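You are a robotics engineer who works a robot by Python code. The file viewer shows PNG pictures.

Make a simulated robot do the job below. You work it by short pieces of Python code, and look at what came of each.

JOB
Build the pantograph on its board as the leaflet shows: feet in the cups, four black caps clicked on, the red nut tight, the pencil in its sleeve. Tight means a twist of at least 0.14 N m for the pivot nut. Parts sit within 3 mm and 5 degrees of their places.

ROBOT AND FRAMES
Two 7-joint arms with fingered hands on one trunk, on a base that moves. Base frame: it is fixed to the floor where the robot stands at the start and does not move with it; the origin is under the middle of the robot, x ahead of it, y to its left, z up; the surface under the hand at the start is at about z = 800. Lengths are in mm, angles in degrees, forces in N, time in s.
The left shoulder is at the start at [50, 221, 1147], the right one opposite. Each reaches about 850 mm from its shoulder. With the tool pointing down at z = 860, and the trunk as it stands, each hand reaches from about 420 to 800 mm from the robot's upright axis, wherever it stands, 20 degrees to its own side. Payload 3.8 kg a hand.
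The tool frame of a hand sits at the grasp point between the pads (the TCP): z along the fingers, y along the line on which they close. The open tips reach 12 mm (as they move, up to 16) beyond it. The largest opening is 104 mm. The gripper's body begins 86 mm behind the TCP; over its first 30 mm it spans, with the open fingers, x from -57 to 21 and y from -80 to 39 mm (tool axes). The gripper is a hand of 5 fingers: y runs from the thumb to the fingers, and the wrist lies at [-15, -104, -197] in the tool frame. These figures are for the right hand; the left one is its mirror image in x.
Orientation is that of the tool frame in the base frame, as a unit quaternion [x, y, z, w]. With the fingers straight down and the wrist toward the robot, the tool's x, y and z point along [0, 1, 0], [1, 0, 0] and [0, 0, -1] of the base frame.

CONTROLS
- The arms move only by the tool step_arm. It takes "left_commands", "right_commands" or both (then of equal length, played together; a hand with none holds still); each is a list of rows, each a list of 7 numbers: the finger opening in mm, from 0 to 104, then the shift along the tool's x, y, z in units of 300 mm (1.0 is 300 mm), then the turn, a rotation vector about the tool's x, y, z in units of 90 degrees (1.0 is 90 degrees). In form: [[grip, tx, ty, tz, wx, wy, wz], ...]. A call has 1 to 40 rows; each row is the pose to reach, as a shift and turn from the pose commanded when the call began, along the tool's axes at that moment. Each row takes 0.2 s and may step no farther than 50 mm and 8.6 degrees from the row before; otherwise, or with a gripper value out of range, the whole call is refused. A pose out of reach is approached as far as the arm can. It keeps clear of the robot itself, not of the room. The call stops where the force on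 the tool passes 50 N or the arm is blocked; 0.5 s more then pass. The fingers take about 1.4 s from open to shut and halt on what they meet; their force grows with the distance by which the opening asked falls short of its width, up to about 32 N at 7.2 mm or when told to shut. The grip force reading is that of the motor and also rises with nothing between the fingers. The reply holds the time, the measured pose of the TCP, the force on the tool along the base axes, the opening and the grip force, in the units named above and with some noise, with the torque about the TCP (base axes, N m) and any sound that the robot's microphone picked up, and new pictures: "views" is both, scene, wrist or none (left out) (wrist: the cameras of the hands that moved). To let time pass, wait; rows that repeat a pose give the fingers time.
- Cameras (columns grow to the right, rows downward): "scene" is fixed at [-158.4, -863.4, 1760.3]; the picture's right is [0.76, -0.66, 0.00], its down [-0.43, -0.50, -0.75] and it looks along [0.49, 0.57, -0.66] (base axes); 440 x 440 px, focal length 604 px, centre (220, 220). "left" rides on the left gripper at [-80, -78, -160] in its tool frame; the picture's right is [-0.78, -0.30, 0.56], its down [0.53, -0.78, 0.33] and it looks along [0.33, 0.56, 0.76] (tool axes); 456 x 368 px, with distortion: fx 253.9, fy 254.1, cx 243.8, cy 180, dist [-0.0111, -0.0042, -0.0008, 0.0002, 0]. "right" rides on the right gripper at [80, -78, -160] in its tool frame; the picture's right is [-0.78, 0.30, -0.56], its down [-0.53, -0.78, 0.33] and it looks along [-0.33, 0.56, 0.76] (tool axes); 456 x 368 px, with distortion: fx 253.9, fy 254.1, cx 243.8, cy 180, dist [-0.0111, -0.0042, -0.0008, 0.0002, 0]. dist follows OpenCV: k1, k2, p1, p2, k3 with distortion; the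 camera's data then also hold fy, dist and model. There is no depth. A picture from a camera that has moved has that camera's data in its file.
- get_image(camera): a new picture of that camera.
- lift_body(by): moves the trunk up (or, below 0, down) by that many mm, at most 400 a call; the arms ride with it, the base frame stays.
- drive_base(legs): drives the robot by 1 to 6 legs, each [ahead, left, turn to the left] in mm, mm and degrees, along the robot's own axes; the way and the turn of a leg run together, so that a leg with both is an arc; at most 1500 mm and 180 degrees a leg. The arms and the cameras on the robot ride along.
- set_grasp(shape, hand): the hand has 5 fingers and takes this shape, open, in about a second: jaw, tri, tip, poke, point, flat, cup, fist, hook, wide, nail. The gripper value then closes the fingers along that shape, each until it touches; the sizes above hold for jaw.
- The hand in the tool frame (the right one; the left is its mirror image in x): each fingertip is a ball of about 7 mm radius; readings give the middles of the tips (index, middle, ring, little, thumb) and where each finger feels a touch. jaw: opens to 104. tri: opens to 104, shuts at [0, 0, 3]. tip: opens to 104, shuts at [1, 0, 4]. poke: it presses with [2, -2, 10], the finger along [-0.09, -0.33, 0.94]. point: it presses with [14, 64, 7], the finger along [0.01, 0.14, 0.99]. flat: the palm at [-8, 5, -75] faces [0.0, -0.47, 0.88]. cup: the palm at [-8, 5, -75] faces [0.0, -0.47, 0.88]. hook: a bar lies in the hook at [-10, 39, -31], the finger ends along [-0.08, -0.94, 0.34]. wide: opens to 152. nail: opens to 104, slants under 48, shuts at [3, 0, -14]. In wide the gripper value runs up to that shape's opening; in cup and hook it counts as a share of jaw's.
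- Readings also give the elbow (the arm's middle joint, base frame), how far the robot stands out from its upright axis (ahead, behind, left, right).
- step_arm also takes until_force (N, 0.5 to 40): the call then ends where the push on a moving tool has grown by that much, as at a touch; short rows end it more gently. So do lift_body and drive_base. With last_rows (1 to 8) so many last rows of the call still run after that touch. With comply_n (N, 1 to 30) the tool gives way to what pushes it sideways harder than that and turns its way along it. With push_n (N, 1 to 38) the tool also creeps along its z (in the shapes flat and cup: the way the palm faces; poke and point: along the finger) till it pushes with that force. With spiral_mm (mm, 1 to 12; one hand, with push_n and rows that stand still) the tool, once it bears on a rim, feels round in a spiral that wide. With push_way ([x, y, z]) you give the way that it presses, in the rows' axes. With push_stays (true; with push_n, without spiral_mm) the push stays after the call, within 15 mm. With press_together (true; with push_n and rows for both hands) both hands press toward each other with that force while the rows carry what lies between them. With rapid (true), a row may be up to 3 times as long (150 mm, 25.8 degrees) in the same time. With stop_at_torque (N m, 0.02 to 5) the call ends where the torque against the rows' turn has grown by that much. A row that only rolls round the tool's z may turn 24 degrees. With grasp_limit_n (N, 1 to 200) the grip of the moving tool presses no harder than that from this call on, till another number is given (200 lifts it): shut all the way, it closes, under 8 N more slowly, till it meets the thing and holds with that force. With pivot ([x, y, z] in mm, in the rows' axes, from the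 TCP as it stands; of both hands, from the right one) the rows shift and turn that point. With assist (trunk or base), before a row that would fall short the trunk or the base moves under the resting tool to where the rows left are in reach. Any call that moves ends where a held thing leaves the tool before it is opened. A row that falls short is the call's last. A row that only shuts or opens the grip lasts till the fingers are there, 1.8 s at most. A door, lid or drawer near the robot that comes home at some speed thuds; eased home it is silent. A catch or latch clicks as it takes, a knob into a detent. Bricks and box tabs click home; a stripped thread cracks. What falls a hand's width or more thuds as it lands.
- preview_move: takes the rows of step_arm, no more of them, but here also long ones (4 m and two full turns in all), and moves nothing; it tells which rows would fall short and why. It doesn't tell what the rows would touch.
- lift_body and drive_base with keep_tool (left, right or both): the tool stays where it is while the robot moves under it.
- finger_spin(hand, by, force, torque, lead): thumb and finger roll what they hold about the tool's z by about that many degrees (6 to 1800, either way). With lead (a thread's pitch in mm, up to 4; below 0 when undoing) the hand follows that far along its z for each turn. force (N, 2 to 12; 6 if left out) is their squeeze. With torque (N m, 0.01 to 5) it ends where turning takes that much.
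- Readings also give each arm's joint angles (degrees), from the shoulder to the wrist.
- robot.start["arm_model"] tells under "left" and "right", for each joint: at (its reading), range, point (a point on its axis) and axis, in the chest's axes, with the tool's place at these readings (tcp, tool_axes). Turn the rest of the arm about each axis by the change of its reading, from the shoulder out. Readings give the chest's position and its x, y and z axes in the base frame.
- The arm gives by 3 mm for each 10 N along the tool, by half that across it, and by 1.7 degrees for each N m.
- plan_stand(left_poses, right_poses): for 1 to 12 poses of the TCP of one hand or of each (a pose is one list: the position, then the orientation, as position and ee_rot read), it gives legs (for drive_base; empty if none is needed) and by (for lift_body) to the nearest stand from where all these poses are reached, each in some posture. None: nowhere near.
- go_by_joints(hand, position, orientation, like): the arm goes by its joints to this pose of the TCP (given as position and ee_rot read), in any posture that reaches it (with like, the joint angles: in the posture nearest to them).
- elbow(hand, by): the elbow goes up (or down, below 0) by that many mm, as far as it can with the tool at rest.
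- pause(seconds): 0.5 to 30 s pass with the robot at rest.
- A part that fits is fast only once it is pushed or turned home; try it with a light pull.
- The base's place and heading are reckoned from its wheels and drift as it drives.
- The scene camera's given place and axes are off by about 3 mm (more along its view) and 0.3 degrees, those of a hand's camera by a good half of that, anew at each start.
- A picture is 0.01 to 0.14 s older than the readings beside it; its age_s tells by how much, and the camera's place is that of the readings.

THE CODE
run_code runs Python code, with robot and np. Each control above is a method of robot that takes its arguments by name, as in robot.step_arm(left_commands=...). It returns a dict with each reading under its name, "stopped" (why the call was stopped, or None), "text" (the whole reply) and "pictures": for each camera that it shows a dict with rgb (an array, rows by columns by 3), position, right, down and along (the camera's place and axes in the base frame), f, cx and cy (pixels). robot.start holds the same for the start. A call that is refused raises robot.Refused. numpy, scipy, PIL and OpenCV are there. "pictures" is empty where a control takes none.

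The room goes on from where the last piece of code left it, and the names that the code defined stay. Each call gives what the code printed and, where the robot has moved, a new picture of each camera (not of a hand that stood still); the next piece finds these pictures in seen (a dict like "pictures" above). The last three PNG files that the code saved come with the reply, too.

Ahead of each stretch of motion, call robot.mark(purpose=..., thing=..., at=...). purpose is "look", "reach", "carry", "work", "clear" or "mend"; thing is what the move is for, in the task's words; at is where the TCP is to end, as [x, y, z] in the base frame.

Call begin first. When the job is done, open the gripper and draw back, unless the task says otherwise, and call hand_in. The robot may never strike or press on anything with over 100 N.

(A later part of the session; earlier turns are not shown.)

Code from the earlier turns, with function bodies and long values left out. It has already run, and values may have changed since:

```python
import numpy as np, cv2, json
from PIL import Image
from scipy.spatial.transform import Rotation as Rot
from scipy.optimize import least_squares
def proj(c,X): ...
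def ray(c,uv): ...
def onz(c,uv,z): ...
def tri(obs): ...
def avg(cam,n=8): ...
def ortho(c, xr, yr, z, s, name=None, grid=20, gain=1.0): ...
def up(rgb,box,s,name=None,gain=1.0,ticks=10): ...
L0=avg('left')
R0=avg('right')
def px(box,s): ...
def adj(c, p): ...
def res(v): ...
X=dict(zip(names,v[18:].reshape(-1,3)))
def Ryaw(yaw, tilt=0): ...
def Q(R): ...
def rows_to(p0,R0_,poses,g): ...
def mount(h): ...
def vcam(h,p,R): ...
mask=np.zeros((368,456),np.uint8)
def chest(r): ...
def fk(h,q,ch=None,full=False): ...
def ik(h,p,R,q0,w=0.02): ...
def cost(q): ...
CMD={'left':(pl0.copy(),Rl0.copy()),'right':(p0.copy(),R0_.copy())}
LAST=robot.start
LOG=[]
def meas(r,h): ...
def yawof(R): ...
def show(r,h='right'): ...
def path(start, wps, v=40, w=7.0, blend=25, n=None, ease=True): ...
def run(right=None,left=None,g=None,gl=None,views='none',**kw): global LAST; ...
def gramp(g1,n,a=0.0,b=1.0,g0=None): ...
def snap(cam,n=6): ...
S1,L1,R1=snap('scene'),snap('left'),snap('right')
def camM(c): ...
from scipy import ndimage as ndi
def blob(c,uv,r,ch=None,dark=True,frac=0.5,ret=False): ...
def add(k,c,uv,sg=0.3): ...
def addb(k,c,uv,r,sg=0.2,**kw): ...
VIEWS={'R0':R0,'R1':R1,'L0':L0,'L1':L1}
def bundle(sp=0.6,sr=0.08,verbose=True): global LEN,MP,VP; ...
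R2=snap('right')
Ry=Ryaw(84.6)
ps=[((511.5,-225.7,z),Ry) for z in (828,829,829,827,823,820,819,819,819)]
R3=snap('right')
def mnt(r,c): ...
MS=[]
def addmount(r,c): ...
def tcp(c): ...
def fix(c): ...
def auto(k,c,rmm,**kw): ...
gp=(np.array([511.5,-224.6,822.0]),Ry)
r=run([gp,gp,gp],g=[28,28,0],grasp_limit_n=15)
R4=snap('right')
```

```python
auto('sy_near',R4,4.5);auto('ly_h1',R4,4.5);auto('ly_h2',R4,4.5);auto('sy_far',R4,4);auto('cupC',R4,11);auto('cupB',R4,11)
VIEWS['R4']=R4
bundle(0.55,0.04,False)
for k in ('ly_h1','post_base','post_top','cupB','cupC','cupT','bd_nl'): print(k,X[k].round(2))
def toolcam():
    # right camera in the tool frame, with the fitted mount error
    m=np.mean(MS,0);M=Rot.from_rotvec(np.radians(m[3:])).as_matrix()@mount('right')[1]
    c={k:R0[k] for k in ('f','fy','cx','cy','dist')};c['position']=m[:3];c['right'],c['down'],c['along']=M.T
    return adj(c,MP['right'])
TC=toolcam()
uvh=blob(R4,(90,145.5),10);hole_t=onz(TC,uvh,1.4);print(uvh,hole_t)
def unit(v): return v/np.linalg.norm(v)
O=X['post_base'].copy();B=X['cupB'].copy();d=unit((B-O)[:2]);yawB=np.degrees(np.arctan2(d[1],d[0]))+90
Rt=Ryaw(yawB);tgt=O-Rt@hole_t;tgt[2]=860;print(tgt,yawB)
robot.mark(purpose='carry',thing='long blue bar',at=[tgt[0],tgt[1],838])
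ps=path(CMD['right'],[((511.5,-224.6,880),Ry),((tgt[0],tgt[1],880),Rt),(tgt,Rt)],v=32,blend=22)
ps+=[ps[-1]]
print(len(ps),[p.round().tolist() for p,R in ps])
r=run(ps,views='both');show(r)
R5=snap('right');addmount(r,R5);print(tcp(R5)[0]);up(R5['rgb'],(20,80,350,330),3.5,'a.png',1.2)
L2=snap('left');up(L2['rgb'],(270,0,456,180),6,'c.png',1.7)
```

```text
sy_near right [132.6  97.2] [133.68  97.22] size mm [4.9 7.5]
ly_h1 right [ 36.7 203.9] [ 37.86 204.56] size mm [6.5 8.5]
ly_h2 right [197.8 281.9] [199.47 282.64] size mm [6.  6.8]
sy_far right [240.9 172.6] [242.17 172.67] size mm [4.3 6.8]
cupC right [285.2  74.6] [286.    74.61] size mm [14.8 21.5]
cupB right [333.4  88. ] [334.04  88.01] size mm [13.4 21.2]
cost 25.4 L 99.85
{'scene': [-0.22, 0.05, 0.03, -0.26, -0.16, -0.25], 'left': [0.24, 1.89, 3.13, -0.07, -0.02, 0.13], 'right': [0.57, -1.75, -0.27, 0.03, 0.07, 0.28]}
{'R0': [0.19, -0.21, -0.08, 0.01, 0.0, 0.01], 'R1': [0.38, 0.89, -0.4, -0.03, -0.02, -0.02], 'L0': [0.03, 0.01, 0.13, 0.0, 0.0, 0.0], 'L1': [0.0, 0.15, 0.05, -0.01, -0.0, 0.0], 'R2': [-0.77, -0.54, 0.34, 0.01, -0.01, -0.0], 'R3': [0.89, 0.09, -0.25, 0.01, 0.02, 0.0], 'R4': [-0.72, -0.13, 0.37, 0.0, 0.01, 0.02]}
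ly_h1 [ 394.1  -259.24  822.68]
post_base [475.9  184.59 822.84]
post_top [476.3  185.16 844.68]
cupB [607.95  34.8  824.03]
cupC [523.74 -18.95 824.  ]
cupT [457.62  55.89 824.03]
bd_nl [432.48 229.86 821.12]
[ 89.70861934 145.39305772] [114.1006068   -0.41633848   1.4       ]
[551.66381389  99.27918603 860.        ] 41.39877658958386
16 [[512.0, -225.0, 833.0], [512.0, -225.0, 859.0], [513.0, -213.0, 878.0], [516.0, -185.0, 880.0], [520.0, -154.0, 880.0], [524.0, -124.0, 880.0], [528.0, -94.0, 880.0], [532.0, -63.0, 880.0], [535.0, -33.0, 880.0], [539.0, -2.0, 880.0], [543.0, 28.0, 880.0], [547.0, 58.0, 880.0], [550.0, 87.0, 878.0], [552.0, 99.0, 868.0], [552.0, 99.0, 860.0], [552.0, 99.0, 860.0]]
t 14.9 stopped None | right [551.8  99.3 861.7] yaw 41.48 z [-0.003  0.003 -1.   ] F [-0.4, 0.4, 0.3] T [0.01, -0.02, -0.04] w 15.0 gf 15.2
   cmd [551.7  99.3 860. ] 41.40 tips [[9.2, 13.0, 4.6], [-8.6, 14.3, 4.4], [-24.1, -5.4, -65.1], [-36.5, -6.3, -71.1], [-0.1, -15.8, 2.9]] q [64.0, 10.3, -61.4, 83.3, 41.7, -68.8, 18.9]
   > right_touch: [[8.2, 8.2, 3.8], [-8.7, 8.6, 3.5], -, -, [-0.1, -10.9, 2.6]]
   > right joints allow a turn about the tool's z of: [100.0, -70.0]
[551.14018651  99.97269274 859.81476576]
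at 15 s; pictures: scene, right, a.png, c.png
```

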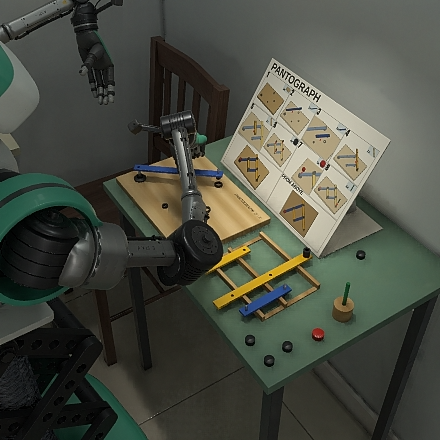

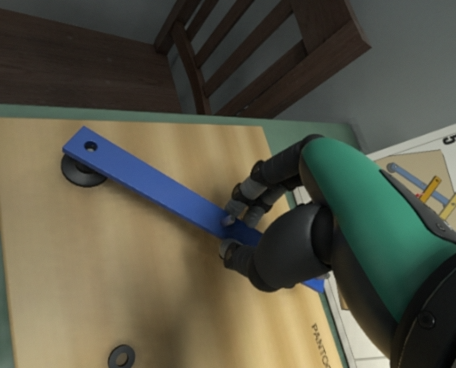

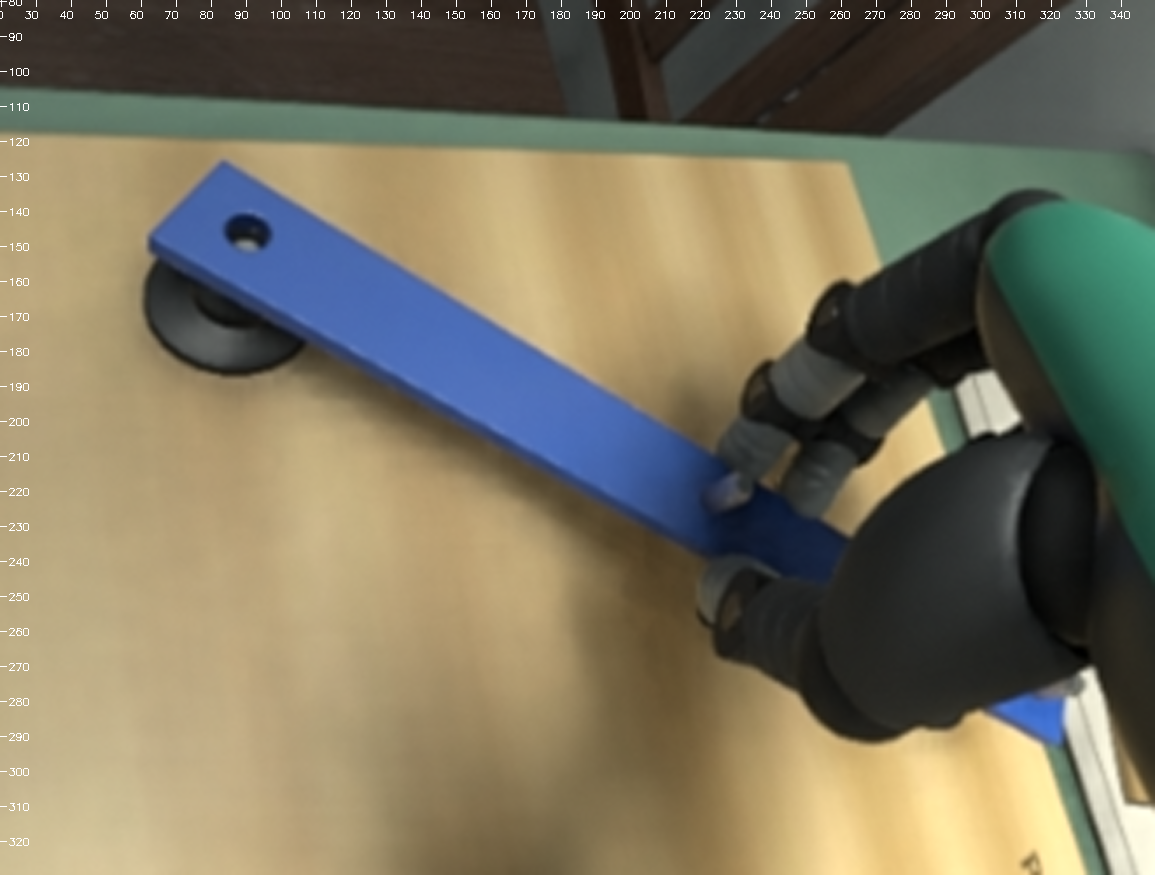

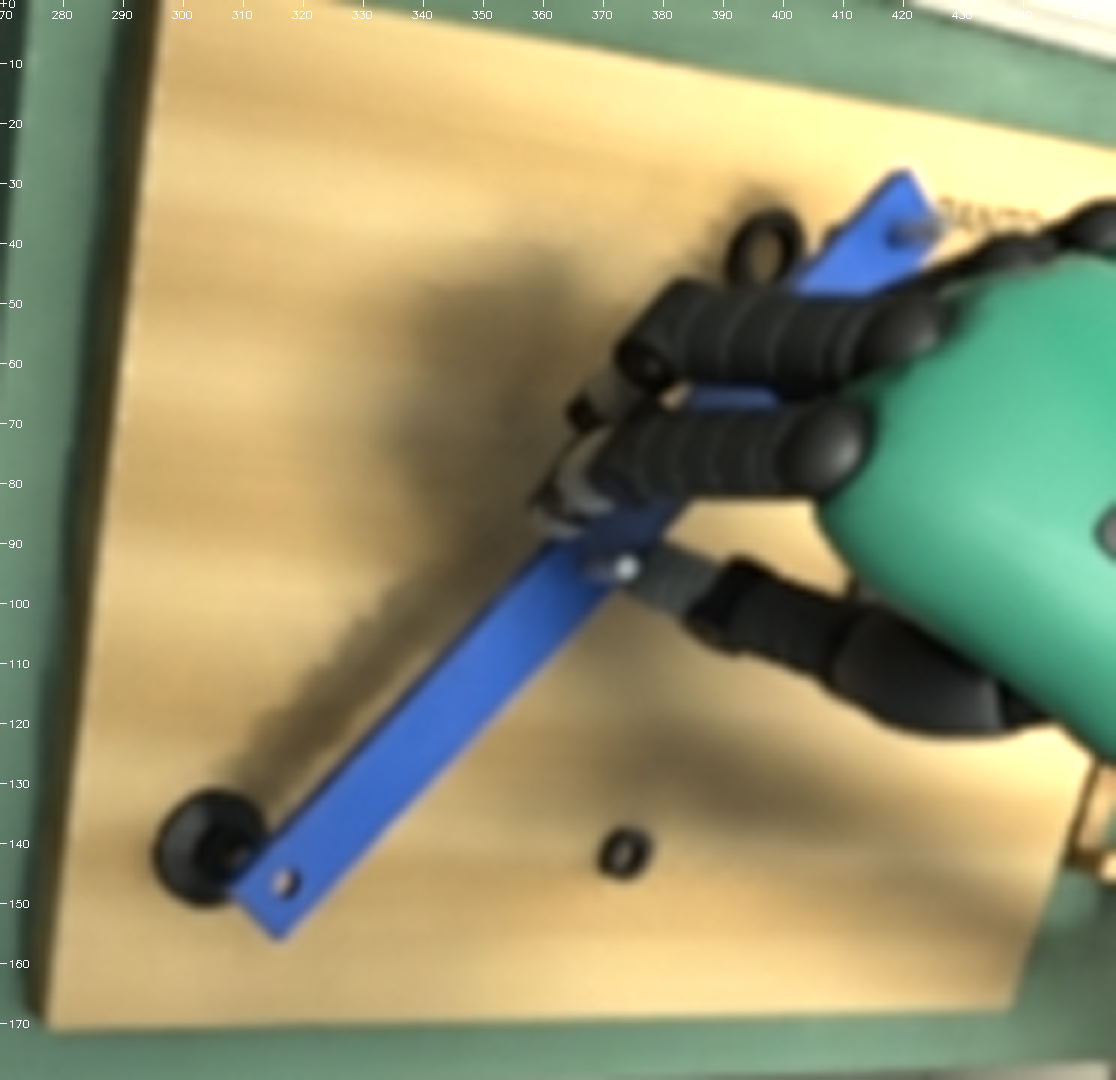

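```python
def edges(c,P3,T3,half=2.5,ch=None,sign=0):
    # P3 points, T3 tangents -> measured edge points, normals, strengths
    uv=proj(c,P3);t=proj(c,P3+0.1*T3)-uv;t/=np.linalg.norm(t,axis=1)[:,None];n=np.stack([-t[:,1],t[:,0]],1)
    s=np.arange(-half,half+0.01,0.1);im=c['rgb'].astype(np.float32)
    if ch is not None: im=(im@np.array(ch,np.float32))[...,None]
    im=np.ascontiguousarray(im)
    pr=0
    for o in (-0.7,0,0.7):
        G=uv[:,None,:]+s[None,:,None]*n[:,None,:]+o*t[:,None,:]
        pr=pr+np.stack([ndi.map_coordinates(im[...,k],[G[...,1],G[...,0]],order=3,mode='nearest') for k in range(im.shape[2])],-1)/3
    g=ndi.gaussian_filter1d(pr,4,axis=1,order=1,mode='nearest')*10
    g=np.linalg.norm(g,axis=2) if sign==0 else sign*g[...,0]
    k=g.argmax(1);ok=(k>2)&(k<len(s)-3)&(uv[:,0]>3)&(uv[:,0]<im.shape[1]-4)&(uv[:,1]>3)&(uv[:,1]<im.shape[0]-4)
    return uv+s[k][:,None]*n,n,g.max(1)*ok
def circ(cen,r,a0=0,a1=360,n=24):
    a=np.radians(np.linspace(a0,a1,n,endpoint=(a1-a0)<360))
    return np.array(cen)+r*np.stack([np.cos(a),np.sin(a),0*a],1),np.stack([-np.sin(a),np.cos(a),0*a],1)
def seg(a,b,n=12):
    a=np.array(a,float);b=np.array(b,float);return a+np.linspace(0,1,n)[:,None]*(b-a),np.tile(unit(b-a),(n,1))
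def overlay(c,curves,box,s,name=None,gain=1.2,cols=None):
    im=up(c['rgb'],box,s,None,gain)
    for i,Pc in enumerate(curves):
        uv=proj(c,Pc) if np.shape(Pc)[-1]==3 else Pc
        for u,v in np.atleast_2d(uv):
            cv2.circle(im,(int(round(((u-box[0]+0.5)*s-0.5)*4)),int(round(((v-box[1]+0.5)*s-0.5)*4))),4,[(255,0,0),(0,255,0),(255,0,255),(0,255,255)][i%4],-1,cv2.LINE_AA,2)
    if name: Image.fromarray(im).save(name)
    return im
c=fix(R5)
def at(p,z): return np.array([p[0],p[1],z])
ZB=821.0
im1=overlay(c,[circ(at(O,ZB),15,n=40)[0],circ(at(O,ZB+3),15,n=40)[0],circ(at(O,ZB+3),7)[0],circ(at(O,844.7),3)[0]],(52,120,122,195),10)
Tt=X['cupT'].copy()
im2=overlay(c,[circ(at(Tt,ZB),7.5)[0],circ(at(Tt,ZB+5),7.5)[0],circ(at(Tt,ZB+5),3.5)[0]],(100,330,150,368),10)
Image.fromarray(im1).save('a.png');Image.fromarray(im2).save('b.png')
up(R5['rgb'],(280,250,350,310),12,'c.png',1.5)
```

```text
at 15 s; pictures: a.png, b.png, c.png
```

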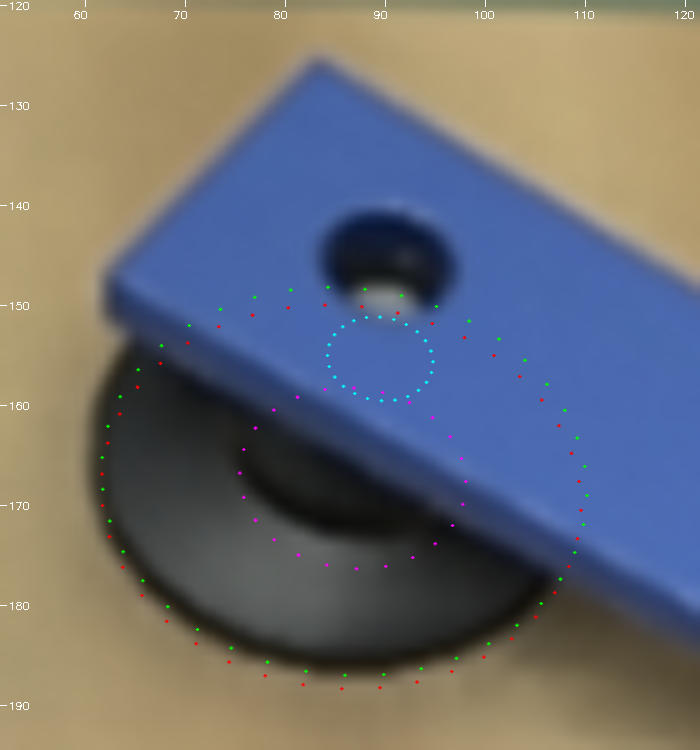

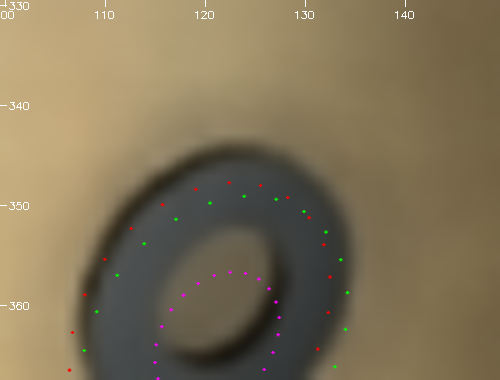

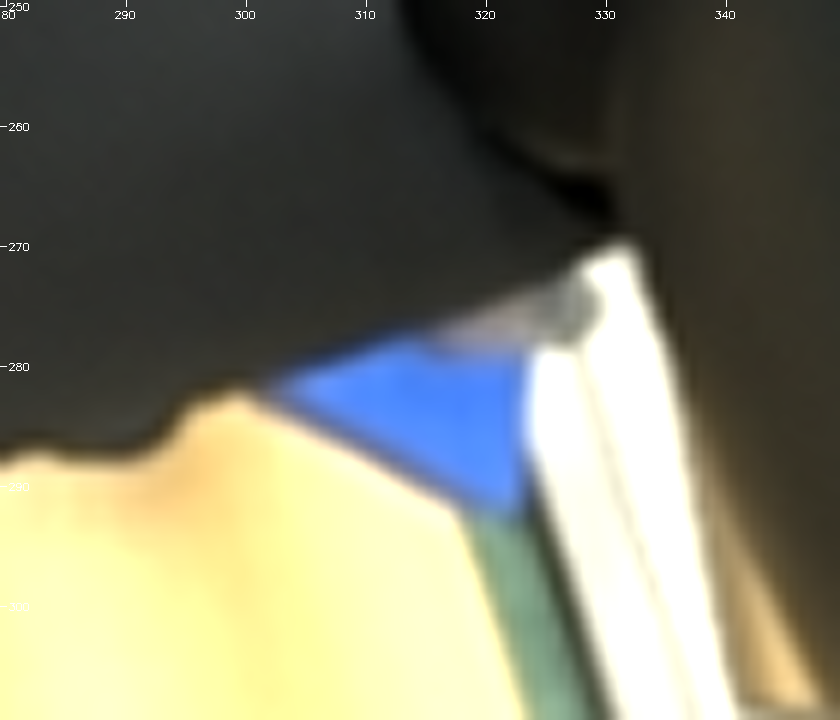

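```python
# masks of the right hand in its own picture
hm=np.zeros((368,456),np.uint8)
cv2.fillPoly(hm,[np.array([(216,215),(232,180),(250,155),(300,130),(335,132),(456,235),(456,368),(355,368),(328,278),(295,287),(265,298),(222,272),(212,245)])],1)
def vis(c,uv):
    ok=(uv[:,0]>3)&(uv[:,0]<c['rgb'].shape[1]-4)&(uv[:,1]>3)&(uv[:,1]<c['rgb'].shape[0]-4)
    if c['cam']!='scene':
        m=hm if c['cam']=='right' else mask
        ok&=m[np.clip(uv[:,1],0,367).astype(int),np.clip(uv[:,0],0,455).astype(int)]==0
    for poly in c.get('occ',[]):
        ok&=np.array([cv2.pointPolygonTest(np.array(poly,np.float32),(float(u),float(v)),True)<-1.5 for u,v in uv])
    return ok
def cyl(c,cen,r,z0,z1,n=20,inner=False):
    # outline of a short upright cylinder as this camera sees it
    a=np.linspace(0,2*np.pi,n,endpoint=False);e=np.stack([np.cos(a),np.sin(a),0*a],1)
    near=e[:,:2]@(c['position'][:2]-np.array(cen[:2]))>0
    P_=np.array([cen[0],cen[1],0])+r*e;P_[:,2]=np.where(near^inner,z0,z1)
    return P_,np.stack([-e[:,1],e[:,0],0*a],1)
# board parameters
BP0=dict(Ox=475.9,Oy=184.6,a1=-48.57,a2=-147.45,L=100,zb=821,rT=7.5,rC=10.5,hc=5,rP=15,hP=3,ba=-7.7,xn=-49,xf=189,yl=39,yr=-299,iT=3.7,iC=6.5)
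def board(bp):
    u=lambda a:np.array([np.cos(np.radians(a)),np.sin(np.radians(a)),0])
    O=np.array([bp['Ox'],bp['Oy'],bp['zb']]);A=O+bp['L']*u(bp['a1']);B=O+2*bp['L']*u(bp['a1']);C=B+bp['L']*u(bp['a2']);T_=A+bp['L']*u(bp['a2'])
    ex,ey=u(bp['ba']),u(bp['ba']+90);cn=lambda a,b:O+bp[a]*ex+bp[b]*ey
    return dict(O=O,A=A,B=B,C=C,T=T_,P=2*C-B,nl=cn('xn','yl'),fl=cn('xf','yl'),nr=cn('xn','yr'),fr=cn('xf','yr'),ex=ex,ey=ey)
def bcurves(c,bp,parts):
    b=board(bp);z=bp['zb'];out=[]
    for k in parts:
        if k=='O': out.append(cyl(c,b['O'],bp['rP'],z,z+bp['hP'],32)+(1,))
        elif k in 'TBC': out.append(cyl(c,b[k],bp['rT' if k=='T' else 'rC'],z,z+bp['hc'],20)+(1,))
        else:
            p,q,nrm={'el':('nl','fl',b['ey']),'ef':('fl','fr',b['ex']),'er':('fr','nr',-b['ey']),'en':('nr','nl',-b['ex'])}[k]
            out.append(seg(b[p]+0.03*(b[q]-b[p]),b[q]+0.03*(b[p]-b[q]),24)+(0,))
    return np.concatenate([o[0] for o in out]),np.concatenate([o[1] for o in out]),np.concatenate([np.full(len(o[0]),o[2]) for o in out])
R5['occ']=[[(60,147),(83,123),(330,260),(325,295),(215,241),(60,154)]]
L2['occ']=[[(305,147),(316,159),(385,100),(456,130),(456,25),(420,25),(402,46),(380,44),(355,85)]]
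S1['occ']=[[(243,195),(340,165),(340,260),(243,260)]]
BV={'R1':(R1,['T','B','C','el','en','er']),'R2':(R2,['T','B','C','en','er','ef']),'R3':(R3,['B','C','en','er','ef']),'R4':(R4,['B','C','en','er','ef']),'R5':(R5,['O','T','el','ef']),
'L0':(L0,['O','T','B','C','ef','er']),'L1':(L1,['O','T','B','C','ef','er','en','el']),'L2':(L2,['O','T','B','ef','en','el']),'S1':(S1,['O','T','B','C','el','ef','en','er'])}
BP=dict(BP0);BVP={k:np.zeros(6) for k in BV};BMP={k:x.copy() for k,x in MP.items()}
def bfit(half,sp=1.0,sr=0.06,it=1):
    global BP,BIAS
    M={}
    for k,(c,parts) in BV.items():
        cc=adj(c,BMP[c['cam']]+BVP[k]);P3,T3,dk=bcurves(cc,BP,parts);uv,n,g=edges(cc,P3,T3,half)
        ok=vis(c,uv)&(g>6);M[k]=(uv,n,ok,cc)
    keys=[k for k in BP if k not in('iT','iC')];vk=list(BV)
    def un(v): return {**BP,**dict(zip(keys,v[:len(keys)]))},dict(zip(('scene','left','right'),v[len(keys):len(keys)+18].reshape(3,6))),dict(zip(vk,v[len(keys)+18:-3].reshape(-1,6))),dict(zip(('scene','left','right'),v[-3:]))
    def res(v,sep=False):
        bp,mp,vp,bi=un(v);r=[]
        for k,(c,parts) in BV.items():
            uv,n,ok,c0=M[k];cc=adj(c,mp[c['cam']]+vp[k]);P3,T3,dk=bcurves(c0,bp,parts)
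            r.append(((((proj(cc,P3)-uv)*n).sum(1)+dk*bi[c['cam']])/0.4)[ok])
        if sep: return r
        r+=[(mp[k]-MP[k])/np.array([1.0]*3+[0.08]*3) for k in mp]+[vp[k]/(np.array([sp]*3+[sr]*3) if k[0]!='S' else 0.01) for k in vp]
        r.append([(bp['L']-100)/0.15,(bp['zb']-820.5)/1,(bp['hc']-5)/1,(bp['hP']-3)/1]);r.append(v[-3:]/0.3)
        return np.concatenate(r)
    v0=np.concatenate([[BP[k] for k in keys]]+[BMP[k] for k in ('scene','left','right')]+[BVP[k] for k in vk]+[np.zeros(3)])
    s=least_squares(res,v0,loss='soft_l1',max_nfev=15);BP,mp,vp,BIAS=un(s.x);BMP.update(mp);BVP.update(vp)
    return {k:(len(r),round(float(np.median(abs(r)))*0.4,2)) for k,r in zip(vk,res(s.x,True))}
BVP['R5']=np.array([0,2.0,0,0,0,0])
for half in (4,2.5,2): print(bfit(half))
print({k:round(x,2) for k,x in BP.items()},BIAS);print({k:x.round(2).tolist() for k,x in BMP.items()});print({k:x.round(2).tolist() for k,x in BVP.items()})
print({k:x.round(1).tolist() for k,x in board(BP).items()})
c=adj(R5,BMP['right']+BVP['R5']);overlay(c,[bcurves(c,BP,BV['R5'][1])[0],circ(at(board(BP)['O'],844.7),3)[0]],(0,100,350,368),3.5,'a.png')
```

```text
{'R1': (110, 0.06), 'R2': (99, 0.1), 'R3': (77, 0.08), 'R4': (78, 0.08), 'R5': (56, 0.1), 'L0': (130, 0.17), 'L1': (162, 0.08), 'L2': (113, 0.09), 'S1': (172, 0.07)}
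{'R1': (110, 0.06), 'R2': (96, 0.1), 'R3': (78, 0.07), 'R4': (78, 0.08), 'R5': (56, 0.1), 'L0': (130, 0.17), 'L1': (162, 0.1), 'L2': (113, 0.09), 'S1': (172, 0.06)}
{'R1': (110, 0.06), 'R2': (96, 0.1), 'R3': (78, 0.09), 'R4': (78, 0.07), 'R5': (56, 0.1), 'L0': (130, 0.18), 'L1': (162, 0.1), 'L2': (113, 0.1), 'S1': (172, 0.08)}
{'Ox': np.float64(476.46), 'Oy': np.float64(185.15), 'a1': np.float64(-48.49), 'a2': np.float64(-147.34), 'L': np.float64(99.91), 'zb': np.float64(820.29), 'rT': np.float64(7.83), 'rC': np.float64(10.81), 'hc': np.float64(5.73), 'rP': np.float64(16.16), 'hP': np.float64(5.29), 'ba': np.float64(-7.89), 'xn': np.float64(-49.38), 'xf': np.float64(189.05), 'yl': np.float64(39.38), 'yr': np.float64(-299.65), 'iT': 3.7, 'iC': 6.5} {'scene': np.float64(-0.3846463608406997), 'left': np.float64(-0.592750670587625), 'right': np.float64(-0.7597140444804052)}
{'scene': [-0.01, 0.3, -0.28, -0.25, -0.15, -0.18], 'left': [-0.32, 1.76, 2.72, -0.04, -0.01, 0.01], 'right': [0.75, -1.55, 0.19, -0.03, 0.07, 0.31]}
{'R1': [0.22, 0.75, 0.16, -0.03, -0.01, -0.01], 'R2': [-0.81, -0.64, 0.58, -0.01, 0.01, -0.04], 'R3': [0.82, -0.28, 0.01, -0.01, 0.02, 0.02], 'R4': [-0.65, -0.24, 0.43, -0.01, 0.01, 0.01], 'R5': [0.58, 0.81, -0.85, 0.03, -0.03, 0.03], 'L0': [-0.37, -0.03, -0.04, -0.01, 0.02, 0.03], 'L1': [-0.07, 0.04, 0.44, -0.01, -0.03, -0.02], 'L2': [-0.07, -0.14, -1.13, 0.04, 0.01, -0.08], 'S1': [0.0, 0.0, -0.0, 0.0, 0.0, 0.0]}
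{'O': [476.5, 185.1, 820.3], 'A': [542.7, 110.3, 820.3], 'B': [608.9, 35.5, 820.3], 'C': [524.8, -18.4, 820.3], 'T': [458.6, 56.4, 820.3], 'P': [440.7, -72.3, 820.3], 'nl': [433.0, 230.9, 820.3], 'fl': [669.1, 198.2, 820.3], 'nr': [386.4, -104.9, 820.3], 'fr': [622.6, -137.6, 820.3], 'ex': [1.0, -0.1, 0.0], 'ey': [0.1, 1.0, 0.0]}
at 15 s; pictures: a.png
```

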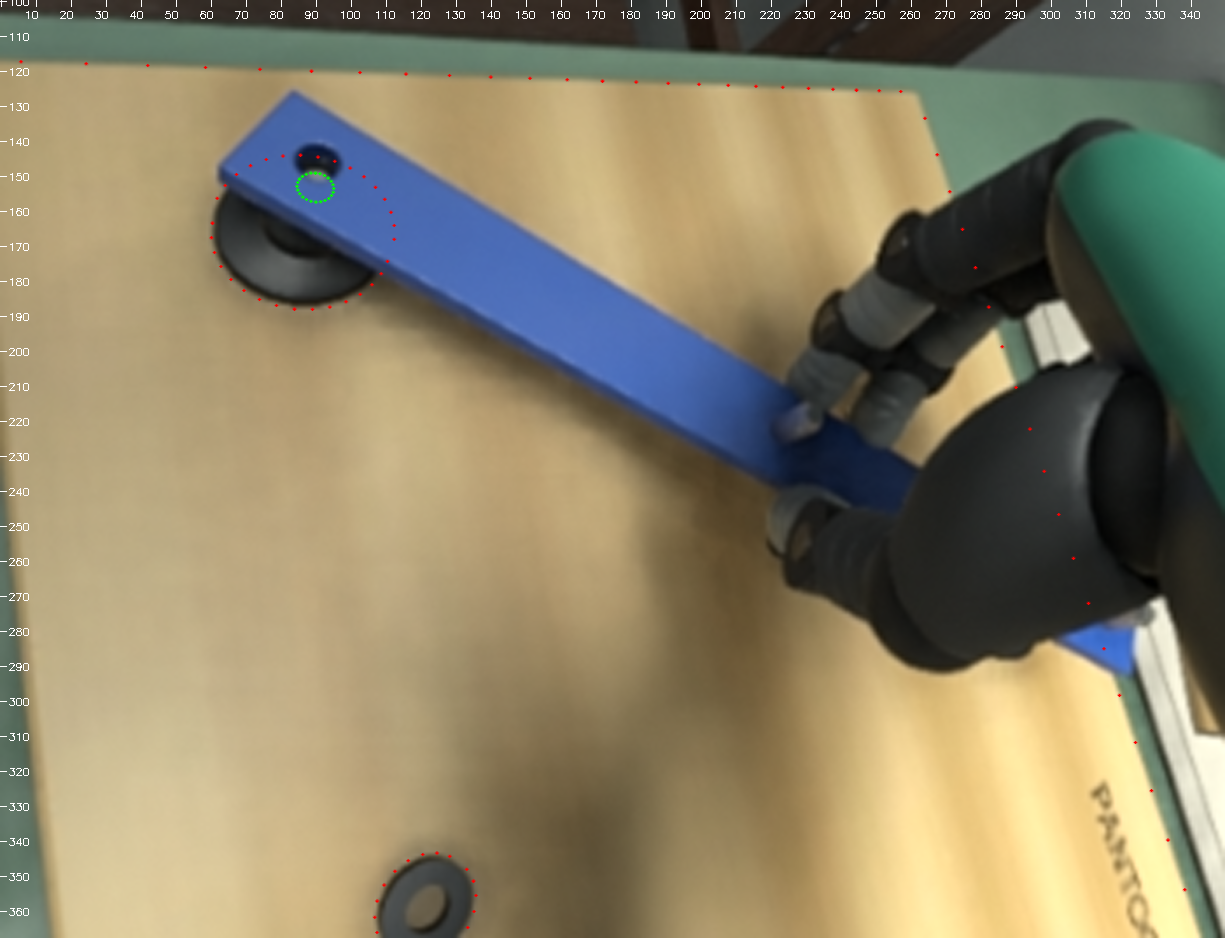

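```python
# bar frame: origin at first hole/pin on the top face, x along the bar, z up
def barR(b): return Rot.from_euler('ZYX',[b[3],b[4],b[5]],degrees=True).as_matrix()
def barcurves(c0,b0,b,dm,spec):
    # spec: s0,s1 ends; holes; spans of the long edges; which ends
    Rb=barR(b);loc=barR(b0).T@(c0['position']-b0[:3]);w,t=dm['w']/2,dm['t'];out=[]
    s0,s1=-dm.get('e0',dm['e']),spec['len']+dm['e']
    for sg in (1,-1):
        z=-t if loc[1]*sg>w else 0
        for a0,a1 in spec['spans']:
            p,tt=seg((a0,sg*w,z),(a1,sg*w,z),max(3,int((a1-a0)/6)));out.append((p,tt*-sg,0))
    for k in spec['ends']:
        s=(s0,s1)[k];z=-t if (loc[0]<s0,loc[0]>s1)[k] else 0
        p,tt=seg((s,-w+3,z),(s,w-3,z),6);out.append((p,tt*(1 if k else -1),0))
    for s in spec['holes']:
        p,tt=circ((s,0,0),dm['rh'],n=14);out.append((p,tt,1))
    return np.concatenate([o[0] for o in out])@Rb.T+b[:3],np.concatenate([o[1] for o in out])@Rb.T,np.concatenate([np.full(len(o[0]),o[2]) for o in out])
def barfit(b,dm,views,prior,free=('w','t','e','rh'),halfs=(3,2,1.6),pts=(),verbose=True,ch=None):
    b=np.array(b,float);bp,bs=b.copy(),np.array(prior,float);dm=dict(dm);dp=dict(dm)
    for half in halfs:
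        M=[]
        for c,spec in views:
            P3,T3,dk=barcurves(c,b,b,dm,spec);uv,n,g=edges(c,P3,T3,half,ch=ch);c2={k:x for k,x in c.items() if k!='occ'};c2['occ']=spec.get('occ',[]);M.append((uv,n,vis(c2,uv)&(g>5)))
        b0=b.copy()
        def res(v,sep=False):
            d2={**dm,**dict(zip(free,v[6:]))};r=[]
            for (c,spec),(uv,n,ok) in zip(views,M):
                P3,T3,dk=barcurves(c,b0,v[:6],d2,spec);r.append((((proj(c,P3)-uv)*n).sum(1)/0.4)[ok])
            for c,pl,uv,sg in pts: r.append((proj(c,barR(v[:6])@np.array(pl,float)+v[:3])-uv)/sg)
            if sep: return r
            return np.concatenate(r+[(v[:6]-bp)/bs,[(d2[k]-dp[k])/0.4 for k in free]])
        s=least_squares(res,np.concatenate([b,[dm[k] for k in free]]),loss='soft_l1');b=s.x[:6];dm.update(zip(free,s.x[6:]))
    if verbose:
        sd_=np.sqrt(np.diag(np.linalg.inv(s.jac.T@s.jac)))
        print('bar',b.round(2),'+-',sd_[:6].round(2),{k:round(float(x),2) for k,x in dm.items()},[(len(r),round(float(np.median(abs(r)))*0.4,2)) for r in res(s.x,True)])
    return b,dm
DM=dict(w=20,t=4,e=11,rh=3.5)
cR=adj(R5,BMP['right']+BVP['R5']);cL=adj(L2,BMP['left']+BVP['L2'])
spR=dict(len=200,spans=[(-8,90),(195,209)],ends=[0,1],holes=[0]);spL=dict(len=200,spans=[(-8,85),(180,208)],ends=[0,1],holes=[],occ=[[(355,88),(380,44),(402,47),(440,38),(456,30),(456,130),(385,105)]])
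b0=[476,185,858.5,-48.6,0,0]
b,dm=barfit(b0,DM,[(cR,spR)],[5,5,1.0,2,1,1])
b,dm=barfit(b0,DM,[(cR,spR),(cL,spL)],[5,5,3,2,2,1.5])
bd=board(BP);print('hole-post',(b[:3]-bd['O']).round(2),'foot-cup',(barR(b)@np.array([200,0,-14])+b[:3]-bd['B']).round(2))
overlay(cR,[barcurves(cR,b,b,dm,spR)[0]],(40,100,350,320),3.5,'a.png');overlay(cL,[barcurves(cL,b,b,dm,spL)[0]],(280,10,456,170),6,'b.png',1.5);
```

```text
bar [ 4.7554e+02  1.8409e+02  8.5809e+02 -4.8470e+01 -5.5000e-01 -6.5000e-01] +- [0.24 0.48 1.01 0.16 0.33 1.2 ] {'w': 19.39, 't': 0.61, 'e': 10.92, 'rh': 3.5} [(58, 0.1)]
bar [ 4.7531e+02  1.8358e+02  8.5920e+02 -4.8240e+01 -7.0000e-02 -1.0400e+00] +- [0.07 0.11 0.29 0.08 0.11 0.74] {'w': 19.33, 't': 0.63, 'e': 10.87, 'rh': 3.47} [(58, 0.1), (46, 0.15)]
hole-post [-1.16 -1.57 38.91] foot-cup [-0.59 -1.31 25.16]
at 15 s; pictures: a.png, b.png
```

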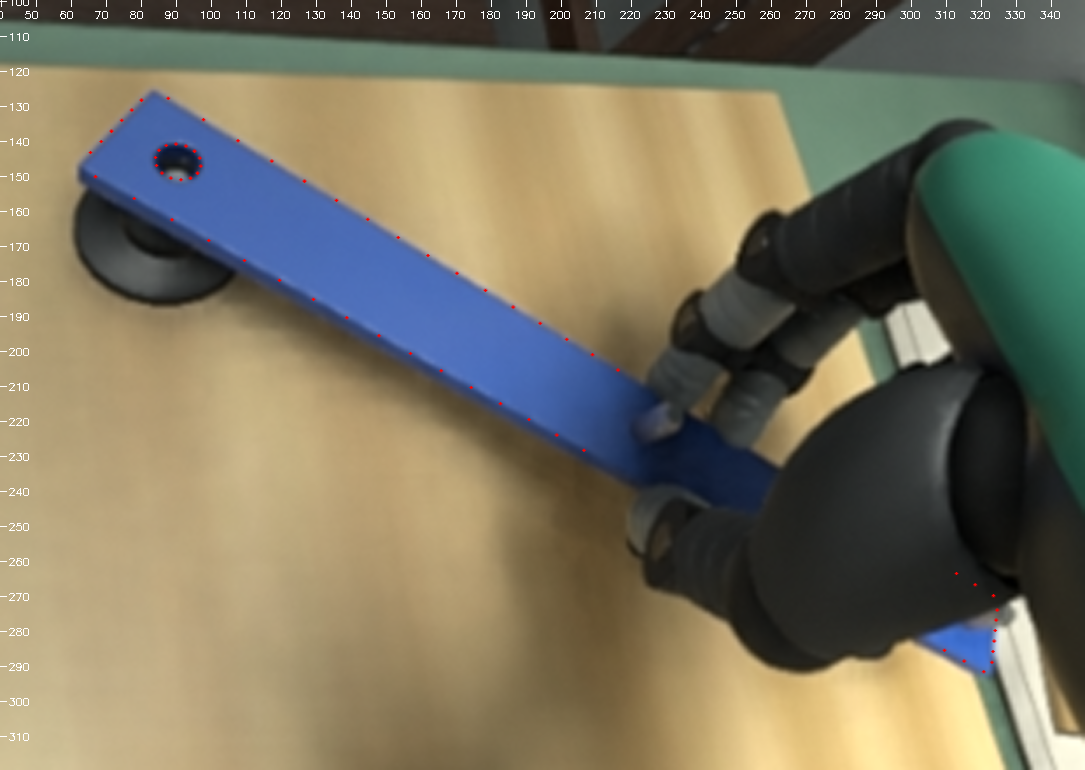

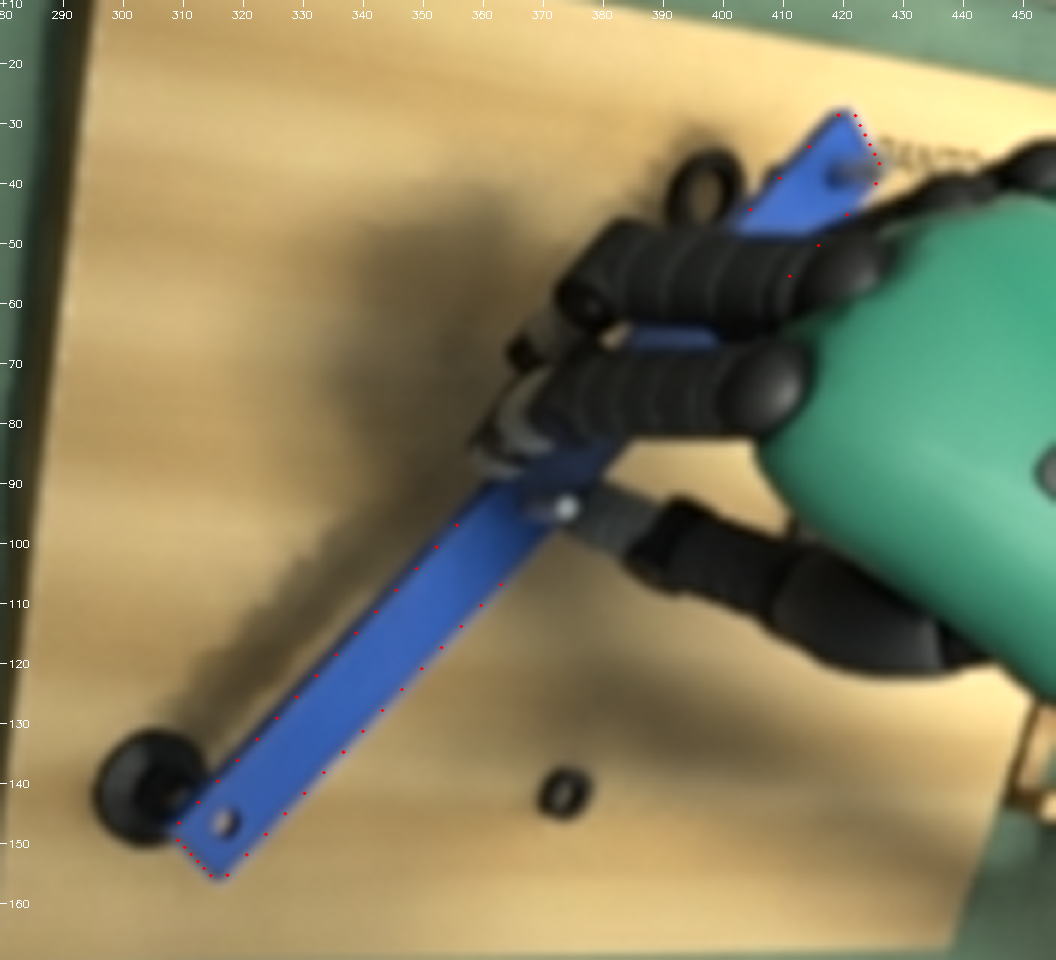

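```python
np.set_printoptions(suppress=True)
def locate(c,parts,half=(4,2.5,2),sp=1.0,sr=0.06,p0=None):
    # this view's own pose error from the board model
    vp=np.zeros(6) if p0 is None else np.array(p0,float)
    for h in half:
        c0=adj(c,BMP[c['cam']]+vp);P3,T3,dk=bcurves(c0,BP,parts);uv,n,g=edges(c0,P3,T3,h);ok=vis(c,uv)&(g>6)
        f=lambda v:np.concatenate([((((proj(adj(c,BMP[c['cam']]+v),P3)-uv)*n).sum(1)+dk*BIAS[c['cam']])/0.4)[ok],v/np.array([sp]*3+[sr]*3)])
        s=least_squares(f,vp,loss='soft_l1');vp=s.x
    print('view',c['cam'],vp.round(2),ok.sum(),round(float(np.median(abs(s.fun[:-6])))*0.4,2))
    return adj(c,BMP[c['cam']]+vp)
def campose(c):
    # TCP pose from a corrected right camera
    TCm=toolcam2();R=camM(c)@camM(TCm).T;return c['position']-R@TCm['position'],R
def toolcam2():
    m=np.mean(MS,0);M=Rot.from_rotvec(np.radians(m[3:])).as_matrix()@mount('right')[1]
    c={k:R0[k] for k in ('f','fy','cx','cy','dist')};c['position']=m[:3];c['right'],c['down'],c['along']=M.T
    return adj(c,BMP['right'])
print(campose(cR)[0])
p,R=CMD['right'];Rn=Ryaw(yawof(R)-0.1)
ps=[(p+[0.9,1.3,-3],Rn),(p+[0.9,1.3,-7.5],Rn),(p+[0.9,1.3,-7.5],Rn)]
r=run(ps);show(r)
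R6=snap('right');addmount(r,R6);R6['occ']=R5['occ'];L3=snap('left');L3['occ']=L2['occ']
cR=locate(R6,['O','T','el','ef','en']);cL=locate(L3,['O','T','B','ef','en','el']);print(campose(cR)[0],yawof(campose(cR)[1]))
DM0=dict(w=19.4,t=0,e=10.9,rh=3.5)
b0=[476.4,185,851.3,-48.4,0,0]
b,dm=barfit(b0,DM0,[(cR,spR)],[5,5,1.0,2,1,1],free=('w','e','rh'),ch=(-0.5,0,1))
print('hole-post',(b[:3]-bd['O']).round(2),'foot-cup',(barR(b)@np.array([200,0,-14])+b[:3]-bd['B']).round(2))
b,dm=barfit(b0,{**DM0,'t':0.6},[(cR,spR),(cL,spL)],[5,5,3,2,2,1.5])
print('hole-post',(b[:3]-bd['O']).round(2),'foot-cup',(barR(b)@np.array([200,0,-14])+b[:3]-bd['B']).round(2))
overlay(cR,[circ(at(bd['O'],844.7),3)[0]],(52,120,122,195),10,'a.png');
```

```text
[550.78359524  99.04968242 860.4635959 ]
t 15.6 stopped None | right [551.5 100.8 853.5] yaw 41.59 z [-0.001  0.003 -1.   ] F [-0.5, -0.8, -0.7] T [0.0, 0.01, 0.02] w 15.0 gf 15.1
   cmd [552.6 100.6 852.5] 41.30 tips [[9.2, 13.0, 4.6], [-8.6, 14.3, 4.4], [-24.1, -5.4, -65.1], [-36.5, -6.3, -71.1], [-0.1, -15.8, 2.9]] q [63.6, 10.0, -61.6, 82.4, 41.3, -67.8, 18.6]
   > right_touch: [[7.9, 9.4, 4.2], [-9.5, 9.4, 3.0], -, -, [0.0, -10.2, 2.7]]
   > right joints allow a turn about the tool's z of: [100.0, -70.0]
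view right [-1.17  0.04 -0.47  0.15  0.02 -0.  ] 55 0.1
view left [-0.08 -0.21 -1.09  0.05  0.01 -0.07] 113 0.1
[551.78731585 100.76673961 853.32855739] 41.63199363985978
bar [476.44 185.12 851.24 -48.26  -0.42   0.27] +- [0.2  0.43 0.91 0.15 0.3  0.95] {'w': 19.34, 't': 0.0, 'e': 10.8, 'rh': 3.61} [(58, 0.18)]
hole-post [-0.02 -0.02 30.95] foot-cup [ 0.79  0.34 18.43]
bar [476.39 185.09 852.04 -48.22  -0.11  -1.32] +- [0.08 0.11 0.22 0.08 0.1  0.7 ] {'w': 19.46, 't': 0.48, 'e': 10.88, 'rh': 3.47} [(59, 0.1), (47, 0.12)]
hole-post [-0.07 -0.06 31.76] foot-cup [ 0.52  0.2  18.15]
at 16 s; pictures: scene, right, a.png
```

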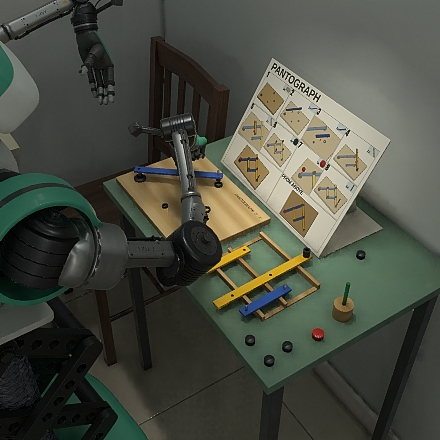

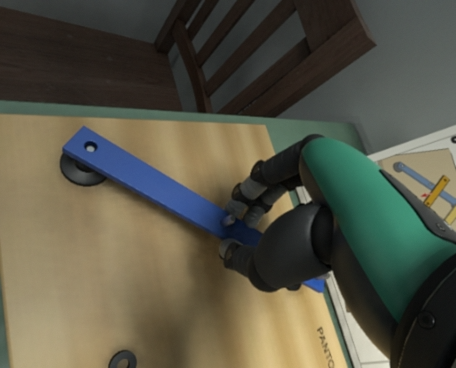

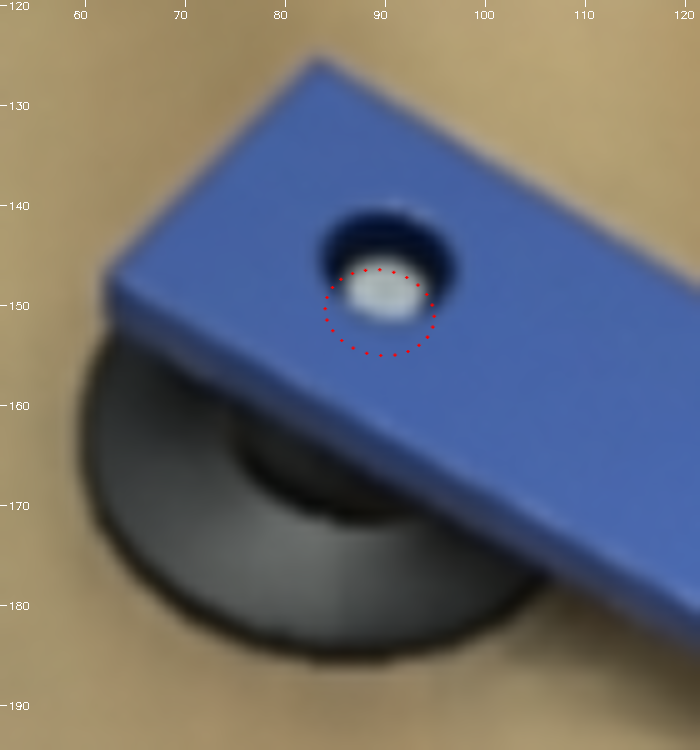

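```python
def down(dz,step=2.0,f=3,dxy=(0,0),**kw):
    p,R=CMD['right'];n=int(np.ceil(dz/step))
    return run([(p+[dxy[0],dxy[1],-dz*(i+1)/n],R) for i in range(n)],until_force=f,**kw)
r=down(19,2,3);show(r)
def look(parts=None,occ=None,lparts=None,locc=None):
    c=snap('right');addmount(LAST,c);c['occ']=occ or []
    cR=locate(c,parts) if parts else adj(c,BMP['right']);p,R=campose(cR);print('TCP by camera',p.round(2),round(yawof(R),2),R[:,2].round(4))
    return cR
cR=look(['O','T','el','ef','en'],R5['occ'])
L4=snap('left');L4['occ']=L2['occ'];cL=locate(L4,['O','T','ef','en','el'])
b0=[476.4,185,r['right_position'][2]-1.5,-48.4,0,0]
b,dm=barfit(b0,{**DM0,'t':0.6},[(cR,spR),(cL,spL)],[5,5,3,2,2,1.5])
print('hole-post',(b[:3]-bd['O']).round(2),'foot-cup',(barR(b)@np.array([200,0,0])+b[:3]-bd['B']).round(2))
up(cR['rgb'],(40,100,350,320),3.5,'a.png',1.2);up(L4['rgb'],(280,10,456,170),6,'b.png',1.5);
```

```text
t 18.0 stopped stopped in row 9 (right hand): the force on the tool changed by as much as was asked; the commanded pose now lies on the row's line, as far along as the tool got | right [554.5 101.1 839.6] yaw 41.59 z [-0.     0.004 -1.   ] F [-0.2, -0.9, 1.4] T [0.0, -0.01, -0.04] w 14.9 gf 15.1
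   cmd [554.5 101.1 839.6] 41.59 tips [[8.0, 12.8, 3.9], [-8.6, 13.4, 3.6], [-24.1, -5.4, -65.1], [-36.5, -6.3, -71.1], [-0.1, -15.8, 2.9]] q [62.5, 9.9, -62.1, 81.3, 40.5, -66.2, 18.2]
   > right_touch: [[7.8, 8.7, 4.1], [-8.9, 8.6, 3.5], -, -, [-0.4, -10.8, 2.7]]
   > right joints allow a turn about the tool's z of: [100.0, -70.0]
   > stopped in row 9 (right hand): the force on the tool changed by as much as was asked; the commanded pose now lies on the row's line, as far along as the tool got
view right [-0.27  0.12  0.09  0.06  0.01 -0.01] 44 0.11
TCP by camera [552.48 100.87 839.54] 41.62 [-0.0007  0.0046 -1.    ]
view left [ 0.07 -0.24 -1.01  0.04  0.02 -0.06] 101 0.1
bar [476.82 185.36 838.9  -48.42   0.12  -1.05] +- [0.08 0.12 0.24 0.08 0.1  0.7 ] {'w': 19.55, 't': 0.37, 'e': 10.87, 'rh': 3.71} [(59, 0.18), (46, 0.08)]
hole-post [ 0.36  0.22 18.61] foot-cup [ 0.65  0.24 18.18]
at 18 s; pictures: scene, right, a.png, b.png
```

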